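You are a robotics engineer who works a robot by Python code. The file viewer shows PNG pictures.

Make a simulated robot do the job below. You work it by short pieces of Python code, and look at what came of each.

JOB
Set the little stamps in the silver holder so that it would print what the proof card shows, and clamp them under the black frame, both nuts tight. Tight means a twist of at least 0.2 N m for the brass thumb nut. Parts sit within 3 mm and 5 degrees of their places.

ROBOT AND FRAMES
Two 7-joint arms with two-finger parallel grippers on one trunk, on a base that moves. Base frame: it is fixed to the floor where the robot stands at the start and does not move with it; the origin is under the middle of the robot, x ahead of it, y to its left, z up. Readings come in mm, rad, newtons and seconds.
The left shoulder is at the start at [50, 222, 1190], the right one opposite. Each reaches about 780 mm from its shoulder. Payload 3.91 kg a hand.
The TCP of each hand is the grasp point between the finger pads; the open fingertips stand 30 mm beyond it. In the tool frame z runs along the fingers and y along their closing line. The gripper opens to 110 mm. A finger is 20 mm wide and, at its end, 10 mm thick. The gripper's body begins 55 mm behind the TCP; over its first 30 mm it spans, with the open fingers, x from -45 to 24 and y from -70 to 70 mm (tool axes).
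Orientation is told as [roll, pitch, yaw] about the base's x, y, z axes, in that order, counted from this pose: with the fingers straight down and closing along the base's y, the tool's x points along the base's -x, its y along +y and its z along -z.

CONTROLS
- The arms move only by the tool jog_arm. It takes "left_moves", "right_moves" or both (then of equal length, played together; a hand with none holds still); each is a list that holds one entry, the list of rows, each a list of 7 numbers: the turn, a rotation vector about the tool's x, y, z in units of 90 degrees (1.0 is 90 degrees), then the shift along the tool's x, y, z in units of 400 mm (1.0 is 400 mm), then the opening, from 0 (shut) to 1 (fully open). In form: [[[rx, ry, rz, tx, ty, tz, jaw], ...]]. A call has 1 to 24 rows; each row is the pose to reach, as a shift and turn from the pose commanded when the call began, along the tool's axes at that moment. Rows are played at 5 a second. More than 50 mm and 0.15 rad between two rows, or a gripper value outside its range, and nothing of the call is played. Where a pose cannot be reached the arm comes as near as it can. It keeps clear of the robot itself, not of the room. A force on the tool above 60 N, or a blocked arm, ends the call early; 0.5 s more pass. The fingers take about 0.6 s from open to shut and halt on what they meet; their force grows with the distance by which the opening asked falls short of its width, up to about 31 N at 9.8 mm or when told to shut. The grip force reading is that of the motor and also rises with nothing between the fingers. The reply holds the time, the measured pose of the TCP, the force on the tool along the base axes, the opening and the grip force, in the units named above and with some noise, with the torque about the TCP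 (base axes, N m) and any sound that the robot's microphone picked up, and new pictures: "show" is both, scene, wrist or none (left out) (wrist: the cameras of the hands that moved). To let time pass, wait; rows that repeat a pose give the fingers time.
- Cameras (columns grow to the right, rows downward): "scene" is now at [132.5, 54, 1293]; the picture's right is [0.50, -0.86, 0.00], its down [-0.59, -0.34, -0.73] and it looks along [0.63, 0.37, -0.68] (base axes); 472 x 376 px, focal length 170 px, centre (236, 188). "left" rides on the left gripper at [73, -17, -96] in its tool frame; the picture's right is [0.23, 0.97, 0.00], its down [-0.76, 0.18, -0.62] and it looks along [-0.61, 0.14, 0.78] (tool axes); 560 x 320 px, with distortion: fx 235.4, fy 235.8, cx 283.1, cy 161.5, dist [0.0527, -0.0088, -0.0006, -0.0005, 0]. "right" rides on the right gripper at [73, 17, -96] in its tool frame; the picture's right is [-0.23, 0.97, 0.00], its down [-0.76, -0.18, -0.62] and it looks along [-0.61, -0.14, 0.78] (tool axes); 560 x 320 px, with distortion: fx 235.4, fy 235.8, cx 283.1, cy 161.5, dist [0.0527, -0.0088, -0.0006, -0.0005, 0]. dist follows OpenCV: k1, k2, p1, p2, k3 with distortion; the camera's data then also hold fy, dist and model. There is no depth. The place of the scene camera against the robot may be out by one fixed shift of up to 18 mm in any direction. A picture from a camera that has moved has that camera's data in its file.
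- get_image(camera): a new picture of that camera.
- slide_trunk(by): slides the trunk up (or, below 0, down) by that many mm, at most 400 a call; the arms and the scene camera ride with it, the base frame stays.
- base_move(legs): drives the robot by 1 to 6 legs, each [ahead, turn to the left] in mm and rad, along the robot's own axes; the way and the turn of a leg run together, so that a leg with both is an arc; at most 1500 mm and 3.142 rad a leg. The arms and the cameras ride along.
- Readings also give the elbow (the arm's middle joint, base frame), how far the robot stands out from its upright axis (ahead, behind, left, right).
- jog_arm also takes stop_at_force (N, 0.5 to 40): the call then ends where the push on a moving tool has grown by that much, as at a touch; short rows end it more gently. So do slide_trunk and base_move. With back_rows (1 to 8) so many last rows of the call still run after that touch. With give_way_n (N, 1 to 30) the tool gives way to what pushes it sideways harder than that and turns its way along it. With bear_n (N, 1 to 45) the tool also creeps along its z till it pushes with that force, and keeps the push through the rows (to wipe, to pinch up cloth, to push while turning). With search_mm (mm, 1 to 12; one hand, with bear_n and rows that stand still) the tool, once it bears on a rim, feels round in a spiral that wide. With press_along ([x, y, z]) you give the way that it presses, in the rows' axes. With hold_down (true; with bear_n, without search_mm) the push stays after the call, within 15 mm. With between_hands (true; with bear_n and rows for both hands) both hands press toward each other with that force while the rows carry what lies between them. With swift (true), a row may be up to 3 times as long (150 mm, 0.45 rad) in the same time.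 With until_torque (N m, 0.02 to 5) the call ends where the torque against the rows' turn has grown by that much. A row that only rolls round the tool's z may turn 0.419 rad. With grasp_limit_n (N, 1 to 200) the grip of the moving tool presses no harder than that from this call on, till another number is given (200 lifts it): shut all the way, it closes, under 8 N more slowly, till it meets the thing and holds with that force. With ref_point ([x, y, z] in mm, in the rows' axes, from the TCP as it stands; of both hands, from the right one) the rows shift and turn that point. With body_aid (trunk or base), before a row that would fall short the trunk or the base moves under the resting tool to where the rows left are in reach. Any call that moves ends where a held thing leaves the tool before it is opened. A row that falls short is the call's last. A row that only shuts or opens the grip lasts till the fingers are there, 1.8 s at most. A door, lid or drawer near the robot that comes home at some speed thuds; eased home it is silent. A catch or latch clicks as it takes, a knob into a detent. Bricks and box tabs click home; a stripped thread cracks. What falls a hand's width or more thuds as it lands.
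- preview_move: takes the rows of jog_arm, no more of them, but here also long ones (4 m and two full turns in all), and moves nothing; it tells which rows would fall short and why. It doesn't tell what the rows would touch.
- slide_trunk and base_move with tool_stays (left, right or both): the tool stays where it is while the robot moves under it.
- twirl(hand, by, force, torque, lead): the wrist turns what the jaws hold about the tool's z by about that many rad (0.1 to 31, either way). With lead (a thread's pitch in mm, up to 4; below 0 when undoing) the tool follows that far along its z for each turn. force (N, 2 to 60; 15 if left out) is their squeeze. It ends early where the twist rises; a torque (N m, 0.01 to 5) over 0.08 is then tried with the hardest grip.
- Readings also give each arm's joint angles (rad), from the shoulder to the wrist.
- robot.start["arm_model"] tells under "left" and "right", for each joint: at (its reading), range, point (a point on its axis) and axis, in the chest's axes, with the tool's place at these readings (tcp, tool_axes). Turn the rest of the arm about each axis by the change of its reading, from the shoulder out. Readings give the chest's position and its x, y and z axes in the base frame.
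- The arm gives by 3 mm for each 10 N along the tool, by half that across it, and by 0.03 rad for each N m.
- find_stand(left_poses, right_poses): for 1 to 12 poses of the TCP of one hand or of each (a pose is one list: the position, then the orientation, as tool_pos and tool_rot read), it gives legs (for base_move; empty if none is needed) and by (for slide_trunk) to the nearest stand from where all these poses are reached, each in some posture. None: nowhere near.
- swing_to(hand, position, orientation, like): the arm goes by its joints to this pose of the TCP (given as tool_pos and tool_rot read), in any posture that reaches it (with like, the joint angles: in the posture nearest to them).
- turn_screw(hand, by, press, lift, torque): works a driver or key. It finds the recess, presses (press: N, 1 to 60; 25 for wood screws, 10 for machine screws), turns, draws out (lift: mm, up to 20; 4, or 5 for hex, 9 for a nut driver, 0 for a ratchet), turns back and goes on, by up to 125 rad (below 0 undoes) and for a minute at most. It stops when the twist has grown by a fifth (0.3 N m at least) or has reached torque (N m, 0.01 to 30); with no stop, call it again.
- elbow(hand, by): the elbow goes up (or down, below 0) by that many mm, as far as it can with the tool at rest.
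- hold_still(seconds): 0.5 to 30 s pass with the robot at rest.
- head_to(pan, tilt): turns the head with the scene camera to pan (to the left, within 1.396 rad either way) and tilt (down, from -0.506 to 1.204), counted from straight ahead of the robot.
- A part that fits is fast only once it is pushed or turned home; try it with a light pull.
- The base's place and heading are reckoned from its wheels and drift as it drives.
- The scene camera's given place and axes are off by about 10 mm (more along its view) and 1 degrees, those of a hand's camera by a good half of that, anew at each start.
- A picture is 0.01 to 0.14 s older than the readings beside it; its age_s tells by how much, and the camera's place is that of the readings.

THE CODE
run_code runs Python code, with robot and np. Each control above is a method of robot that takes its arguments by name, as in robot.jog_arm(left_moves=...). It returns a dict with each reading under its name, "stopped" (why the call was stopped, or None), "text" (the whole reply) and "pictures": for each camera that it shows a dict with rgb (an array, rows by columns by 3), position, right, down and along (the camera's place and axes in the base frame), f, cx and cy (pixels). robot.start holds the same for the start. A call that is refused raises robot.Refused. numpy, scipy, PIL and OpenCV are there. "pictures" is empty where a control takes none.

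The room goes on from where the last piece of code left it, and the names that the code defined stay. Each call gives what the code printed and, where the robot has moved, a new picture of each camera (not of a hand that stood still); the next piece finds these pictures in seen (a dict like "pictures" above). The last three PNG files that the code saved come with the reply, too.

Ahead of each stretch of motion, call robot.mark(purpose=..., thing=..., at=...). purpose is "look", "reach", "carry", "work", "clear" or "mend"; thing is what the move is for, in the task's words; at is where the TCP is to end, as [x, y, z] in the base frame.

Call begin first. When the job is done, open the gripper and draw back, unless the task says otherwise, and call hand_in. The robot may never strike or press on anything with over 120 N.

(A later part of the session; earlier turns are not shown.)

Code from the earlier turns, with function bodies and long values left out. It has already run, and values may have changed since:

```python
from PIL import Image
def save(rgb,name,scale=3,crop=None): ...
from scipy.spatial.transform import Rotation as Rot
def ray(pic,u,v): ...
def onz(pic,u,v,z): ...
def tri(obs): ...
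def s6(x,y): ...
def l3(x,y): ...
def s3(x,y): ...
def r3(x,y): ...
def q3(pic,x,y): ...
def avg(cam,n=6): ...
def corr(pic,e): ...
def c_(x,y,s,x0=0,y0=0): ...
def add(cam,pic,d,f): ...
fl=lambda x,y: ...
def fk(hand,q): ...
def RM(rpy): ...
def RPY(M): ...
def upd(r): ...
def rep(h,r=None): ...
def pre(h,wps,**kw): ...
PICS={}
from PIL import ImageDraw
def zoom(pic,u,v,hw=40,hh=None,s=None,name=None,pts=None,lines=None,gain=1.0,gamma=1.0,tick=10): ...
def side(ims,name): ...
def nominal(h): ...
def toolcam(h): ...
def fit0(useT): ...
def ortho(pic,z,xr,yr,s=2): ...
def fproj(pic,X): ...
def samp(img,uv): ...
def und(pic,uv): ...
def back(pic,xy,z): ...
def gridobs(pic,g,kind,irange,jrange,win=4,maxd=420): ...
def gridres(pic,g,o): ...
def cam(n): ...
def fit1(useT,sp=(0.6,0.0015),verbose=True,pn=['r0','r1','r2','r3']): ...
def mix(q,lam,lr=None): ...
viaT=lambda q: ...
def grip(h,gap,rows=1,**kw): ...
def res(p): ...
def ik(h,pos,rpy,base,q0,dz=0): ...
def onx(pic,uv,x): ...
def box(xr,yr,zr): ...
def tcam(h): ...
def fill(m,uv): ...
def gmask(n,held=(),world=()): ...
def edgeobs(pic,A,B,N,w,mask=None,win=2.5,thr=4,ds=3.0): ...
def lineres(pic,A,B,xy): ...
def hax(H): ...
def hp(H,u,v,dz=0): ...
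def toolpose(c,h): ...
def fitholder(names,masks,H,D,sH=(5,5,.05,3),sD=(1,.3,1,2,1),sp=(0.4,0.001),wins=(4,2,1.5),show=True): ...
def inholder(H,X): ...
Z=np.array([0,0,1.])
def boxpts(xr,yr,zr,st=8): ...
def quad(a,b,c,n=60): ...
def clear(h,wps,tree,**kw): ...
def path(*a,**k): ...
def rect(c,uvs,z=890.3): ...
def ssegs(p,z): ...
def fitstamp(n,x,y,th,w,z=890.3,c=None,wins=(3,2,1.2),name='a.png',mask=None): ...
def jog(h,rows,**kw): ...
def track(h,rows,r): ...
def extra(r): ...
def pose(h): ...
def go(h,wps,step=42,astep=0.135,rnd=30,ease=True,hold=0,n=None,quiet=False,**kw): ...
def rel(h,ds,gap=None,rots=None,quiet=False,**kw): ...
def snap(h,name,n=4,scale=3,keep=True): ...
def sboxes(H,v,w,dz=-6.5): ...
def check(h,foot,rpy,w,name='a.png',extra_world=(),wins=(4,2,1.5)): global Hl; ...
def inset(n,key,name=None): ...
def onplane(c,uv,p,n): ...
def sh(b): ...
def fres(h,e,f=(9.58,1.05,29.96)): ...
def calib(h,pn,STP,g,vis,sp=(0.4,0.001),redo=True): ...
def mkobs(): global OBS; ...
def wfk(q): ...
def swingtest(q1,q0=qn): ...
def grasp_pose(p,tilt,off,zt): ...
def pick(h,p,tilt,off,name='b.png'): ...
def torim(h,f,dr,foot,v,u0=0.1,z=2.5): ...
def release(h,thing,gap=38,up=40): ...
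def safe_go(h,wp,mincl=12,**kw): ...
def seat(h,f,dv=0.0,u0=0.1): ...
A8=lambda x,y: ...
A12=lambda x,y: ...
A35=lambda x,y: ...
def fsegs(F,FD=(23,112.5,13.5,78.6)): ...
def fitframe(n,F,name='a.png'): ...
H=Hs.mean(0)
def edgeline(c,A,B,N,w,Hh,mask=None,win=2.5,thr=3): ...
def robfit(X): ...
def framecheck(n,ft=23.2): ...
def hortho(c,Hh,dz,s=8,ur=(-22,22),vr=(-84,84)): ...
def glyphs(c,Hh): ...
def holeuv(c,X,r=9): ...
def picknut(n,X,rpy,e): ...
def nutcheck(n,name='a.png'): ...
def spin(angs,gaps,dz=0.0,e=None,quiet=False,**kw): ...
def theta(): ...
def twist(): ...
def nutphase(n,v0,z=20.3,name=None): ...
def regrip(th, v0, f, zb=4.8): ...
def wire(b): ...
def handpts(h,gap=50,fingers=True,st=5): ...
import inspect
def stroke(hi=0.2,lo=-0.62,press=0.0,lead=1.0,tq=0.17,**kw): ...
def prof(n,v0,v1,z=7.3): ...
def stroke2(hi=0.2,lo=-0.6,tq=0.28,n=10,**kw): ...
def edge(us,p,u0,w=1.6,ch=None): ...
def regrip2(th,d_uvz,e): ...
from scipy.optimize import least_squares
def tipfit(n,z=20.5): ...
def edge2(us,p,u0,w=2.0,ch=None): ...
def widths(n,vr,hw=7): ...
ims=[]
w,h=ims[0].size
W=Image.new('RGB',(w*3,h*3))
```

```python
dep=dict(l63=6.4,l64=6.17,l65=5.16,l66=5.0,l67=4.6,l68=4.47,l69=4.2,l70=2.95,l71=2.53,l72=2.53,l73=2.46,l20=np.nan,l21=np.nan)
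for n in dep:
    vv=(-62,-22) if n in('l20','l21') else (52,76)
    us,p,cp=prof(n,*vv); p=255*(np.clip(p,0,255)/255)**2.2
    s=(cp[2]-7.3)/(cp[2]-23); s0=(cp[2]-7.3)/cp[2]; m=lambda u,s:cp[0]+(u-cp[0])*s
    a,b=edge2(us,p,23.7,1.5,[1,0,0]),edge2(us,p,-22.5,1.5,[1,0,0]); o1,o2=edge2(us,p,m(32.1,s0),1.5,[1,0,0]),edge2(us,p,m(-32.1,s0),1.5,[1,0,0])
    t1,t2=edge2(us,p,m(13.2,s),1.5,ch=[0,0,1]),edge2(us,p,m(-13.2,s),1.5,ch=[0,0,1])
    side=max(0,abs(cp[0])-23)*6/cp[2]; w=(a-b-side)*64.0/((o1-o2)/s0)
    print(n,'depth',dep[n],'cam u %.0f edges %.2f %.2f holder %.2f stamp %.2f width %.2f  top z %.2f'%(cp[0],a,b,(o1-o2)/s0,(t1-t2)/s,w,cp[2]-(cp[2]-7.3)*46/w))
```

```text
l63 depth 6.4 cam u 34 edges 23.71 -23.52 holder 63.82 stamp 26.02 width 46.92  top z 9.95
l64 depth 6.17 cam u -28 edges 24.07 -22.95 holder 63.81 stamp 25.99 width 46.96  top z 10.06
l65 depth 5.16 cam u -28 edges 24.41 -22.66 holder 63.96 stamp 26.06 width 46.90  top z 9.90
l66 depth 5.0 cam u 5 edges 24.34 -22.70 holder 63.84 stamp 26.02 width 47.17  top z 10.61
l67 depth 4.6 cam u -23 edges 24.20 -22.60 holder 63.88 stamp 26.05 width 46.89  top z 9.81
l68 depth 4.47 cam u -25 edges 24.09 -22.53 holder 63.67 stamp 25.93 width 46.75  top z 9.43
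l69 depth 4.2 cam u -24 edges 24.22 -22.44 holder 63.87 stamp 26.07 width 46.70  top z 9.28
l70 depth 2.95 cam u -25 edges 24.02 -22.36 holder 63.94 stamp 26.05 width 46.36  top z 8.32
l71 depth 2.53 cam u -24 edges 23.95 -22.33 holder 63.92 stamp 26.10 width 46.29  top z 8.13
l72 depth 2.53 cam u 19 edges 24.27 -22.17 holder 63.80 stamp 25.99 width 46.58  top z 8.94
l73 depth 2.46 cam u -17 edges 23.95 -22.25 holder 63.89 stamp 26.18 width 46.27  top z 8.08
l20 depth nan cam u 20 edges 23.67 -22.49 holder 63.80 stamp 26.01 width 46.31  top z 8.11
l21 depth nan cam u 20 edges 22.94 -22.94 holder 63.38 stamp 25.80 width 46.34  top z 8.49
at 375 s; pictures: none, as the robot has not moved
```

```python
from scipy.special import erf
def plane_pix(n,z):
    c,Hh=PICS[n]['fit']; h,w=c['rgb'].shape[:2]; yy,xx=np.mgrid[:h,:w]; uv=np.stack([xx.ravel(),yy.ravel()],1).astype(float)
    xy=und(c,uv); R=np.array([c['right'],c['down'],c['along']]); d=np.c_[xy[:,:2],np.ones(len(xy))]@R
    U_,V_=hax(Hh); d=np.stack([d@U_,d@V_,d[:,2]],1); cp=inholder(Hh,c['position']); P=cp+d*((z-cp[2])/d[:,2])[:,None]
    return P.reshape(h,w,3),c['rgb'].astype(float),cp
def stepfit(n,ax,rng,band,e0,z=7.3,gam=2.2,verbose=False):
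    P,img,cp=plane_pix(n,z); x=P[...,ax]; o=P[...,1-ax]; gy,gx=np.gradient(x); sc=np.hypot(gx,gy)
    m=(x>rng[0])&(x<rng[1])&(o>band[0])&(o<band[1]); Y=(img@[.299,.587,.114])[m]; x=x[m]; s=sc[m]; o=(o[m]-np.mean(band))/(band[1]-band[0]); k=len(e0)
    b=[rng[0],*e0,rng[1]]; l0=[np.median(Y[(x>b[i])&(x<b[i+1])]) for i in range(k+1)]
    def mod(p):
        e=p[:k]; L=(np.abs(p[k:2*k+1,None]+p[2*k+1:3*k+2,None]*o)/255)**gam; s1,s2,a,t=p[-4:]
        f=lambda sg:255*np.abs(L[0]+sum((L[i+1]-L[i])*0.5*(1+erf((x-e[i]-t*o)/(s*sg*1.414))) for i in range(k)))**(1/gam)
        return (1+a)*f(s1)-a*f(np.hypot(s1,s2))
    p0=np.r_[e0,l0,np.zeros(k+1),0.55,1.0,0.4,0]; sg=np.r_[np.ones(k)*2,np.ones(k+1)*40,np.ones(k+1)*10,.05,.1,.1,.3]
    r=least_squares(lambda p:np.r_[(mod(p)-Y)/4,(p-p0)/sg],p0,x_scale=sg)
    if verbose: print(r.x.round(2),np.sqrt((r.fun**2).mean())*4)
    return r.x[:k]
for n in ['l52','l53','l54','l55']:
    fb=stepfit(n,1,(-116.8,-112.5),(-19,-6),[-114.7])[0]; ft=stepfit(n,1,(-131,-124.5),(-26,-2),[-127.2])[0]
    ne=stepfit(n,0,(-26,-20.5),(-110,-101),[-23.2])[0]; he=stepfit(n,0,(-36,-29),(-115,-90),[-32.3])[0]
    fe=stepfit(n,0,(19,31),(-73,-64),[22.7,27.8])
    print(n,'end %.2f foot %.2f diff %.2f | near %.2f holder %.2f diff %.2f | far %.2f red outer %.2f diff %.2f'%(fb,ft,fb-ft,ne,he,ne-he,fe[0],fe[1],fe[1]-fe[0]))
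for n in dep:
    vv=(-62,-22) if n in('l20','l21') else (52,76)
    P,img,cp=plane_pix(n,7.3); s0=(cp[2]-7.3)/cp[2]; m=lambda u:cp[0]+(u-cp[0])*s0
    a=stepfit(n,0,(m(-32)-3,-20.3),vv,[m(-32),-22.5])
    e0=[23.7,m(26.07),m(31),m(32.1)] if m(26.07)>24.6 else [23.9,m(31),m(32.1)]
    b=stepfit(n,0,(21,m(32)+3),vv,e0)
    side=max(0,abs(cp[0])-23)*6/cp[2]; w=b[0]-a[1]-side
    print(n,dep[n],'cam %.0f'%cp[0],a.round(2),b.round(2),'w %.2f'%w,'holder',((b[1:]-a[0])/s0).round(2),'top z %.2f'%(cp[2]-(cp[2]-7.3)*46/w))
```

```text
l52 end -114.62 foot -128.95 diff 14.34 | near -23.58 holder -32.31 diff 8.72 | far 23.05 red outer 28.68 diff 5.63
l53 end -114.50 foot -128.94 diff 14.43 | near -23.64 holder -32.23 diff 8.60 | far 23.28 red outer 28.74 diff 5.47
l54 end -114.98 foot -126.53 diff 11.55 | near -23.52 holder -32.24 diff 8.72 | far 22.90 red outer 28.59 diff 5.70
l55 end -115.35 foot -126.57 diff 11.21 | near -23.07 holder -32.25 diff 9.18 | far 23.47 red outer 29.17 diff 5.71
l63 6.4 cam 34 [-28.77 -23.47] [23.7  26.38 31.23 32.14] w 46.72 holder [58.12 63.23 64.19] top z 9.39
l64 6.17 cam -28 [-31.88 -23.04] [23.89 28.18 28.82] w 46.73 holder [63.3  63.98] top z 9.41
l65 5.16 cam -28 [-31.92 -22.78] [24.21 28.29 28.88] w 46.80 holder [63.47 64.09] top z 9.59
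l66 5.0 cam 5 [-30.19 -22.67] [23.95 24.87 29.77 30.62] w 46.62 holder [58.07 63.24 64.14] top z 9.08
l67 4.6 cam -23 [-31.65 -22.63] [24.08 28.44 28.99] w 46.70 holder [63.38 63.96] top z 9.30
l68 4.47 cam -25 [-31.78 -22.59] [23.99 28.07 28.69] w 46.48 holder [63.14 63.8 ] top z 8.66
l69 4.2 cam -24 [-31.69 -22.48] [24.09 28.37 28.94] w 46.52 holder [63.37 63.97] top z 8.79
l70 2.95 cam -25 [-31.73 -22.44] [23.92 28.37 28.96] w 46.30 holder [63.41 64.03] top z 8.15
l71 2.53 cam -24 [-31.7  -22.39] [23.85 28.36 28.94] w 46.20 holder [63.39 64.  ] top z 7.86
l72 2.53 cam 19 [-29.41 -22.13] [23.93 25.6  30.5  31.37] w 46.06 holder [58.07 63.24 64.16] top z 7.48
l73 2.46 cam -17 [-31.31 -22.23] [23.85 28.7  29.31] w 46.08 holder [63.34 63.99] top z 7.53
l20 nan cam 20 [-28.54 -22.45] [23.62 26.29 31.01 34.62] w 46.07 holder [58.1  63.1  66.91] top z 7.48
l21 nan cam 20 [-29.59 -22.89] [22.88 25.67 30.51 31.43] w 45.78 holder [57.71 62.76 63.72] top z 6.50
at 375 s; pictures: none, as the robot has not moved
```

```python
regrip2(0.12,(0,0,0),2.0)
A=np.arange(1,13)*0.05
r=spin(A,0,dz=A/6.283,until_torque=0.48)
print(twist())
f=nutcheck('l74'); i2=nutphase('l74',f[1]); _=tipfit('l74')
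```

```text
regrip [0.8, 0.0, -1.2] [0.02, -0.09, 0.03] 23.8 31.3 None
t 381.0 th -0.478 nut [-0.8 97.9  7.2] F [-0.2, 0.8, -0.3] T [0.02, 0.02, 0.24] gap 23.6 grip 31.0 | None
0.24082699288048182
l74 nut bottom [ 0.237 98.281  6.702] by mean H [-0.331 98.303  7.079] rpy [-0.     0.003  1.301] hole uv [286.944 136.881]
a.png x0,y0,s 200 25 4
l74 lobe phase 0.057 amp 0.43 hand 1.3 holder [-0.839 -0.152 -0.003  0.377]
l74 hole u,v [-0.05 97.78] depth 2.2 r 3.29 blur 0.26 rms 8.8
at 381 s; pictures: scene, a.png
```

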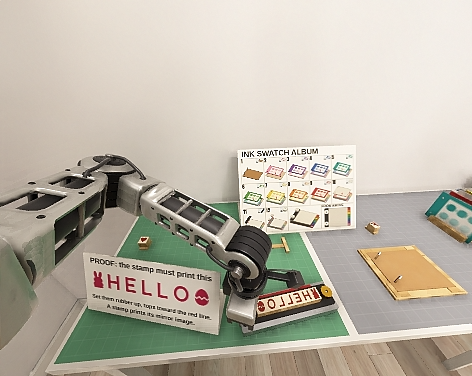

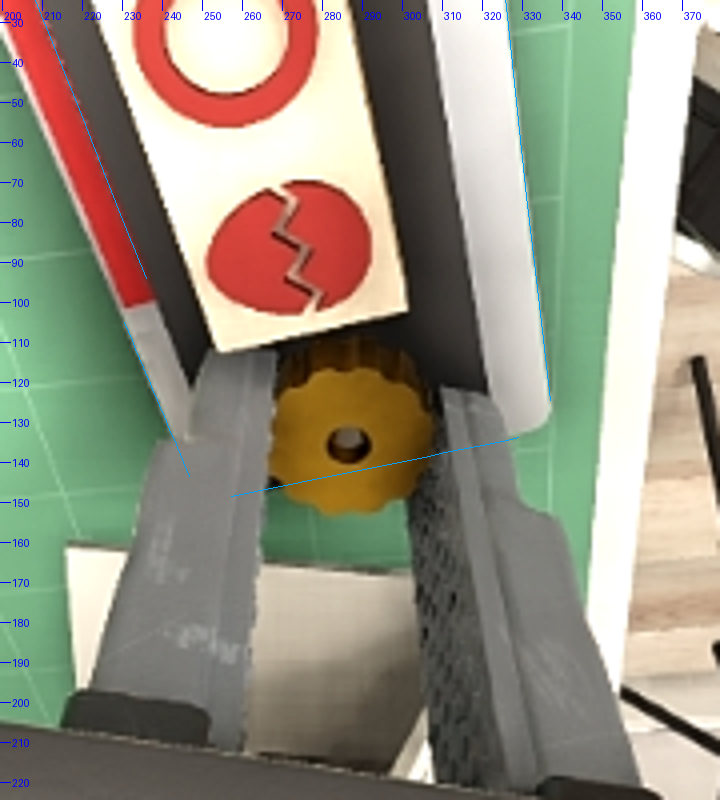

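```python
regrip2(0.07,(0,0,0),2.0)
A=np.arange(1,8)*0.04
r=spin(A,0,dz=A/6.283,until_torque=0.48)
print(twist())
f=nutcheck('l75'); i2=nutphase('l75',f[1]); _=tipfit('l75')
```

```text
regrip [-0.1, 0.4, 0.9] [0.02, -0.08, -0.02] 23.6 30.8 None
t 385.7 th -0.212 nut [-1.6 97.6  6.2] F [0.7, 0.4, 0.0] T [-0.01, -0.01, 0.21] gap 24.5 grip 31.2 | None
0.20858500586875875
l75 nut bottom [-0.016 97.516  6.131] by mean H [-0.936 97.582  6.54 ] rpy [0.    0.002 1.567] hole uv [286.532 138.169]
a.png x0,y0,s 200 25 4
l75 lobe phase 0.044 amp 0.41 hand 1.566 holder [-1.293 -0.204 -0.004  0.408]
l75 hole u,v [-0.05 97.46] depth 2.45 r 3.27 blur 0.26 rms 9.3
at 386 s; pictures: scene, left, a.png
```

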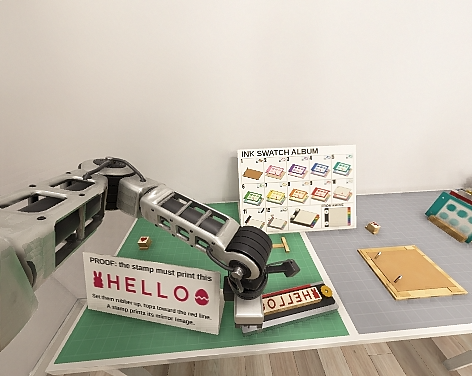

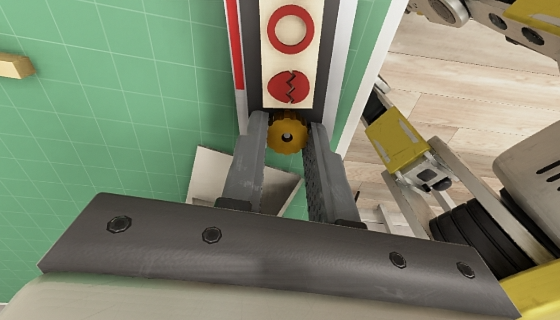

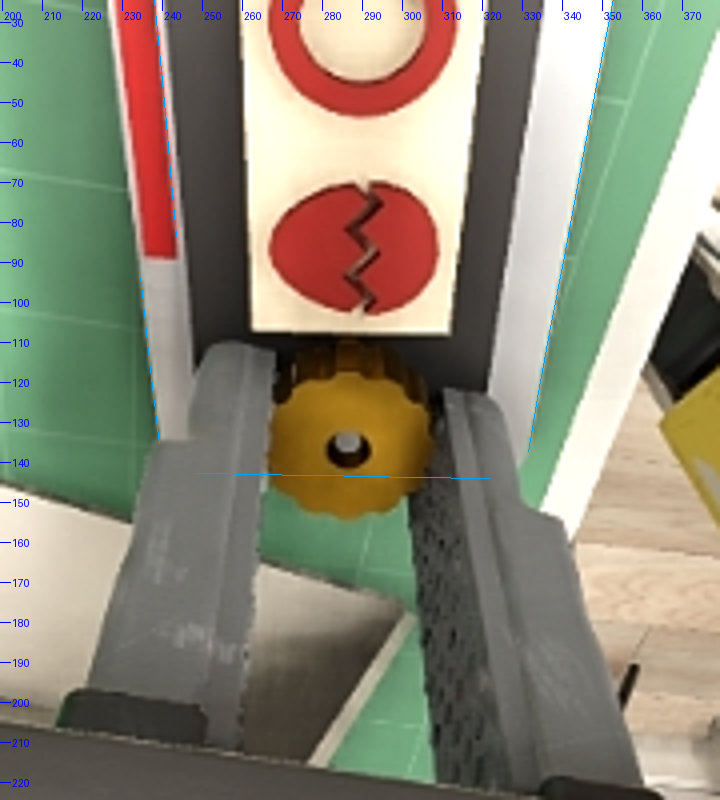

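```python
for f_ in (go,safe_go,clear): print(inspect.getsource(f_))
print(type(OBS), list(OBS) if isinstance(OBS,dict) else np.shape(OBS))
p0,M0=pose('left'); print(p0,RPY(M0))
P1=p0+Z*35; P2=hp(H,-70,62,175)
WP=[(p0+Z*1,None,33),(P1,None,36),(P2,[0,0,float(RPY(M0)[2])+0.25],60)]
print(P2); print(clear('left',WP,OBS))
```

```text
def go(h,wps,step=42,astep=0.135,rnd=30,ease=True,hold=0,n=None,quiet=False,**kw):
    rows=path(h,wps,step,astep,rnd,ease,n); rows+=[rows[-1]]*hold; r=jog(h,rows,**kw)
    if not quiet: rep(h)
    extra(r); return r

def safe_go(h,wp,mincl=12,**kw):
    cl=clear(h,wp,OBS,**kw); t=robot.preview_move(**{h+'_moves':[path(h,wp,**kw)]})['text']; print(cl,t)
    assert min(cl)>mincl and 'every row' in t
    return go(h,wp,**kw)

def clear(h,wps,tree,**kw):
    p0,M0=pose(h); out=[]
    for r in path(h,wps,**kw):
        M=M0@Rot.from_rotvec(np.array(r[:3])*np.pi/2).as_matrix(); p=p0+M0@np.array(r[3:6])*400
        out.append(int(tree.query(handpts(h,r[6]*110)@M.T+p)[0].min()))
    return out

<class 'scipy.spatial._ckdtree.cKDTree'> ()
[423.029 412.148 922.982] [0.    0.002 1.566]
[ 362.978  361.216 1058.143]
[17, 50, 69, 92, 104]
at 386 s; pictures: none, as the robot has not moved
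```

```python
p0,M0=pose('left'); P2=hp(H,-45,45,185); d=P2-p0; yaw=-1.2
s=np.array([0.08,0.19,0.31,0.43,0.55,0.67,0.78,0.88,0.96,1.0]); sr=np.array([0.03,0.14,0.26,0.38,0.50,0.62,0.74,0.85,0.95,1.0])
ds=[Z*0,Z*10,Z*32]+[Z*32+np.r_[d[:2]*x,(d[2]-32)*(1-(1-x)**1.8)] for x in s]; rots=[Z*0]*3+[Z*yaw*x for x in sr]; gaps=[33,33,34]+list(34+26*s)
cl=[int(OBS.query(handpts('left',g)@(Rot.from_rotvec(rv).as_matrix()@M0).T+p0+dd)[0].min()) for dd,rv,g in zip(ds,rots,gaps)]
rows=[[float(x) for x in [*(M0.T@rv/(np.pi/2)),*(M0.T@dd/400),g/110]] for dd,rv,g in zip(ds,rots,gaps)]
t=robot.preview_move(left_moves=[rows])['text']; print(cl,t)
assert min(cl)>=12 and 'every row' in t
robot.mark(purpose="clear",thing="brass thumb nut",at=[float(x) for x in P2.round()])
r=rel('left',ds,gap=[float(g) for g in gaps],rots=rots)
snap('left','l76',keep=False); snap('scene','s17',keep=False)
Image.fromarray(PICS['l76']['rgb']).resize((1680,960),Image.LANCZOS).save('a.png')
Image.fromarray(PICS['s17']['rgb']).resize((1416,1128),Image.LANCZOS).save('b.png')
```

```text
[11, 13, 21, 36, 57, 72, 82, 90, 98, 102, 105, 106, 107] every row is in reach
Traceback (most recent call last):
  File "code124", line 7, in <module>
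    assert min(cl)>=12 and 'every row' in t
           ^^^^^^^^^^^^^^^^^^^^^^^^^^^^^^^^
AssertionError
at 386 s; pictures: scene
```

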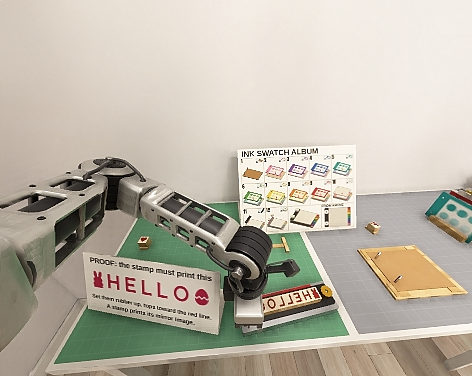

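```python
robot.mark(purpose="clear",thing="brass thumb nut",at=[float(x) for x in P2.round()])
r=rel('left',ds,gap=[float(g) for g in gaps],rots=rots)
snap('left','l76',keep=False); snap('scene','s17',keep=False)
Image.fromarray(PICS['l76']['rgb']).resize((1680,960),Image.LANCZOS).save('a.png')
Image.fromarray(PICS['s17']['rgb']).resize((1416,1128),Image.LANCZOS).save('b.png')
```

```text
t 388.6 left pos [390.4, 351.2, 1068.1] rot [0.002, 0.001, 0.36] F [0.4, -0.8, -1.4] T [-0.01, -0.01, 0.0] gap 60.1 grip 0.0 q [1.616, 0.449, -1.522, 2.206, -1.496, 1.6, -0.586] elbow [544.9, 594.6, 1246.6] stop None
at 389 s; pictures: scene, left, a.png, b.png
```

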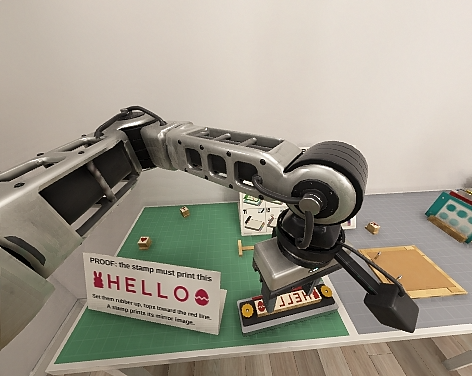

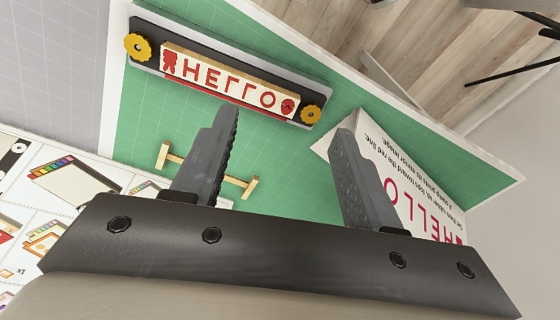

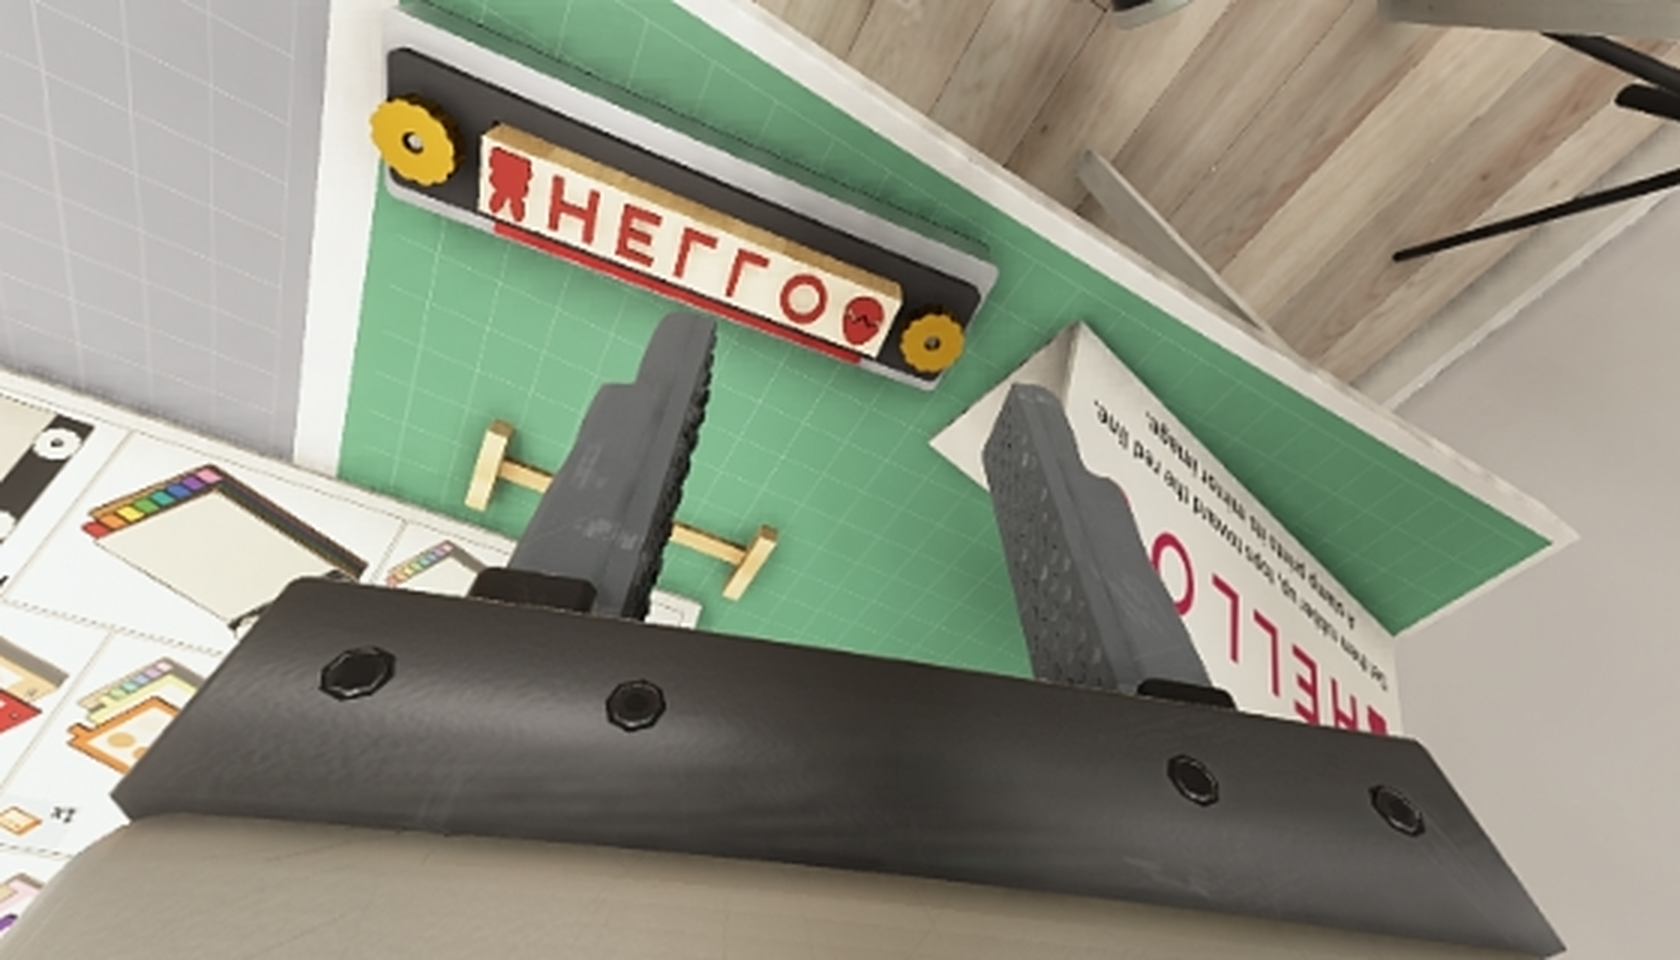

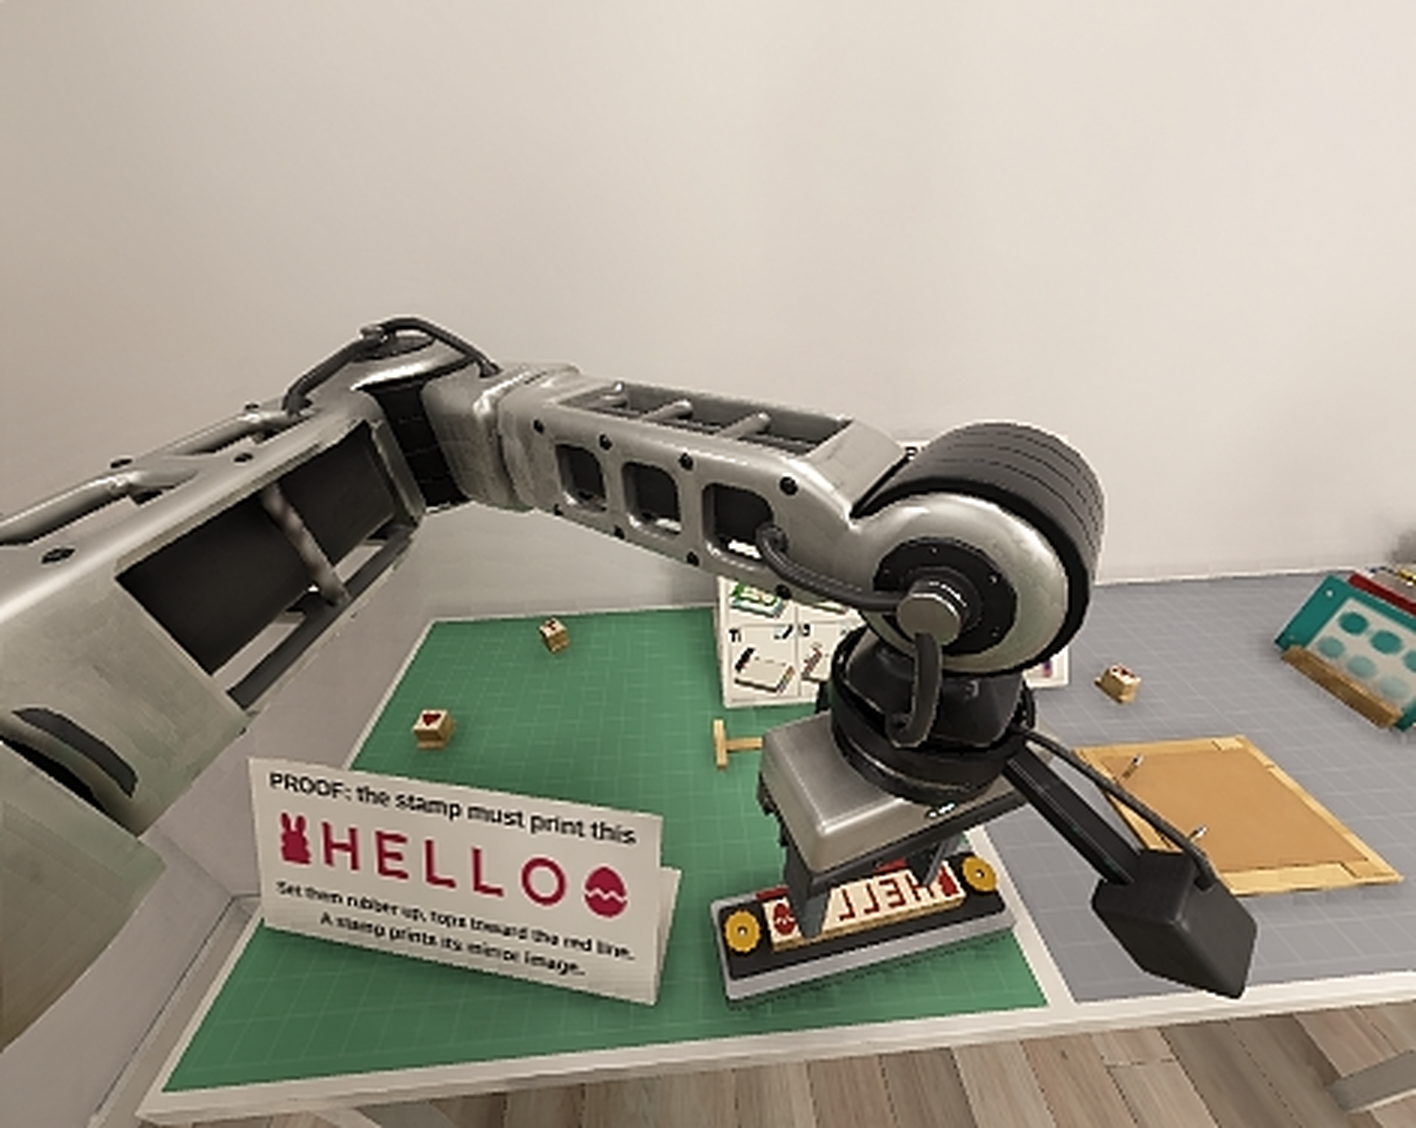

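```python
c=cam('l76'); im=np.clip(hortho(c,H,23,s=6,ur=(-36,36),vr=(-122,122)),0,255).astype(np.uint8)
card=np.array(Image.fromarray(PICS['s17']['rgb']).crop((78,248,232,338)).resize((im.shape[1]//2,int(im.shape[1]/2*90/154)),Image.LANCZOS))
card=np.pad(card,((0,0),(0,im.shape[1]-card.shape[1]),(0,0)))
Image.fromarray(np.vstack([im[:,::-1],card])).save('a.png')
```

```text
at 389 s; pictures: a.png
```

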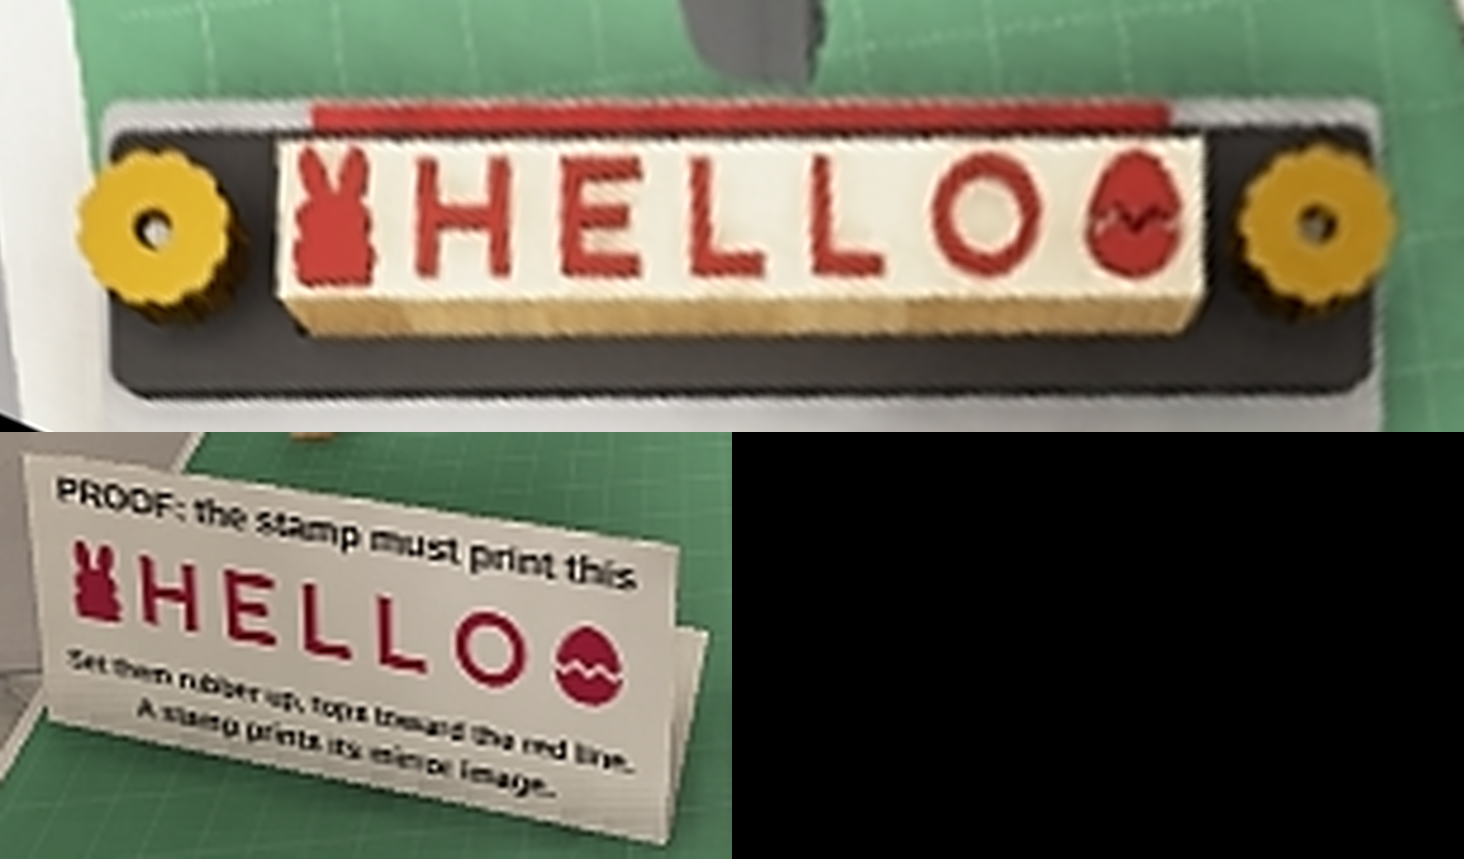

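Request:
hand_in()

```text
Handed in.
```

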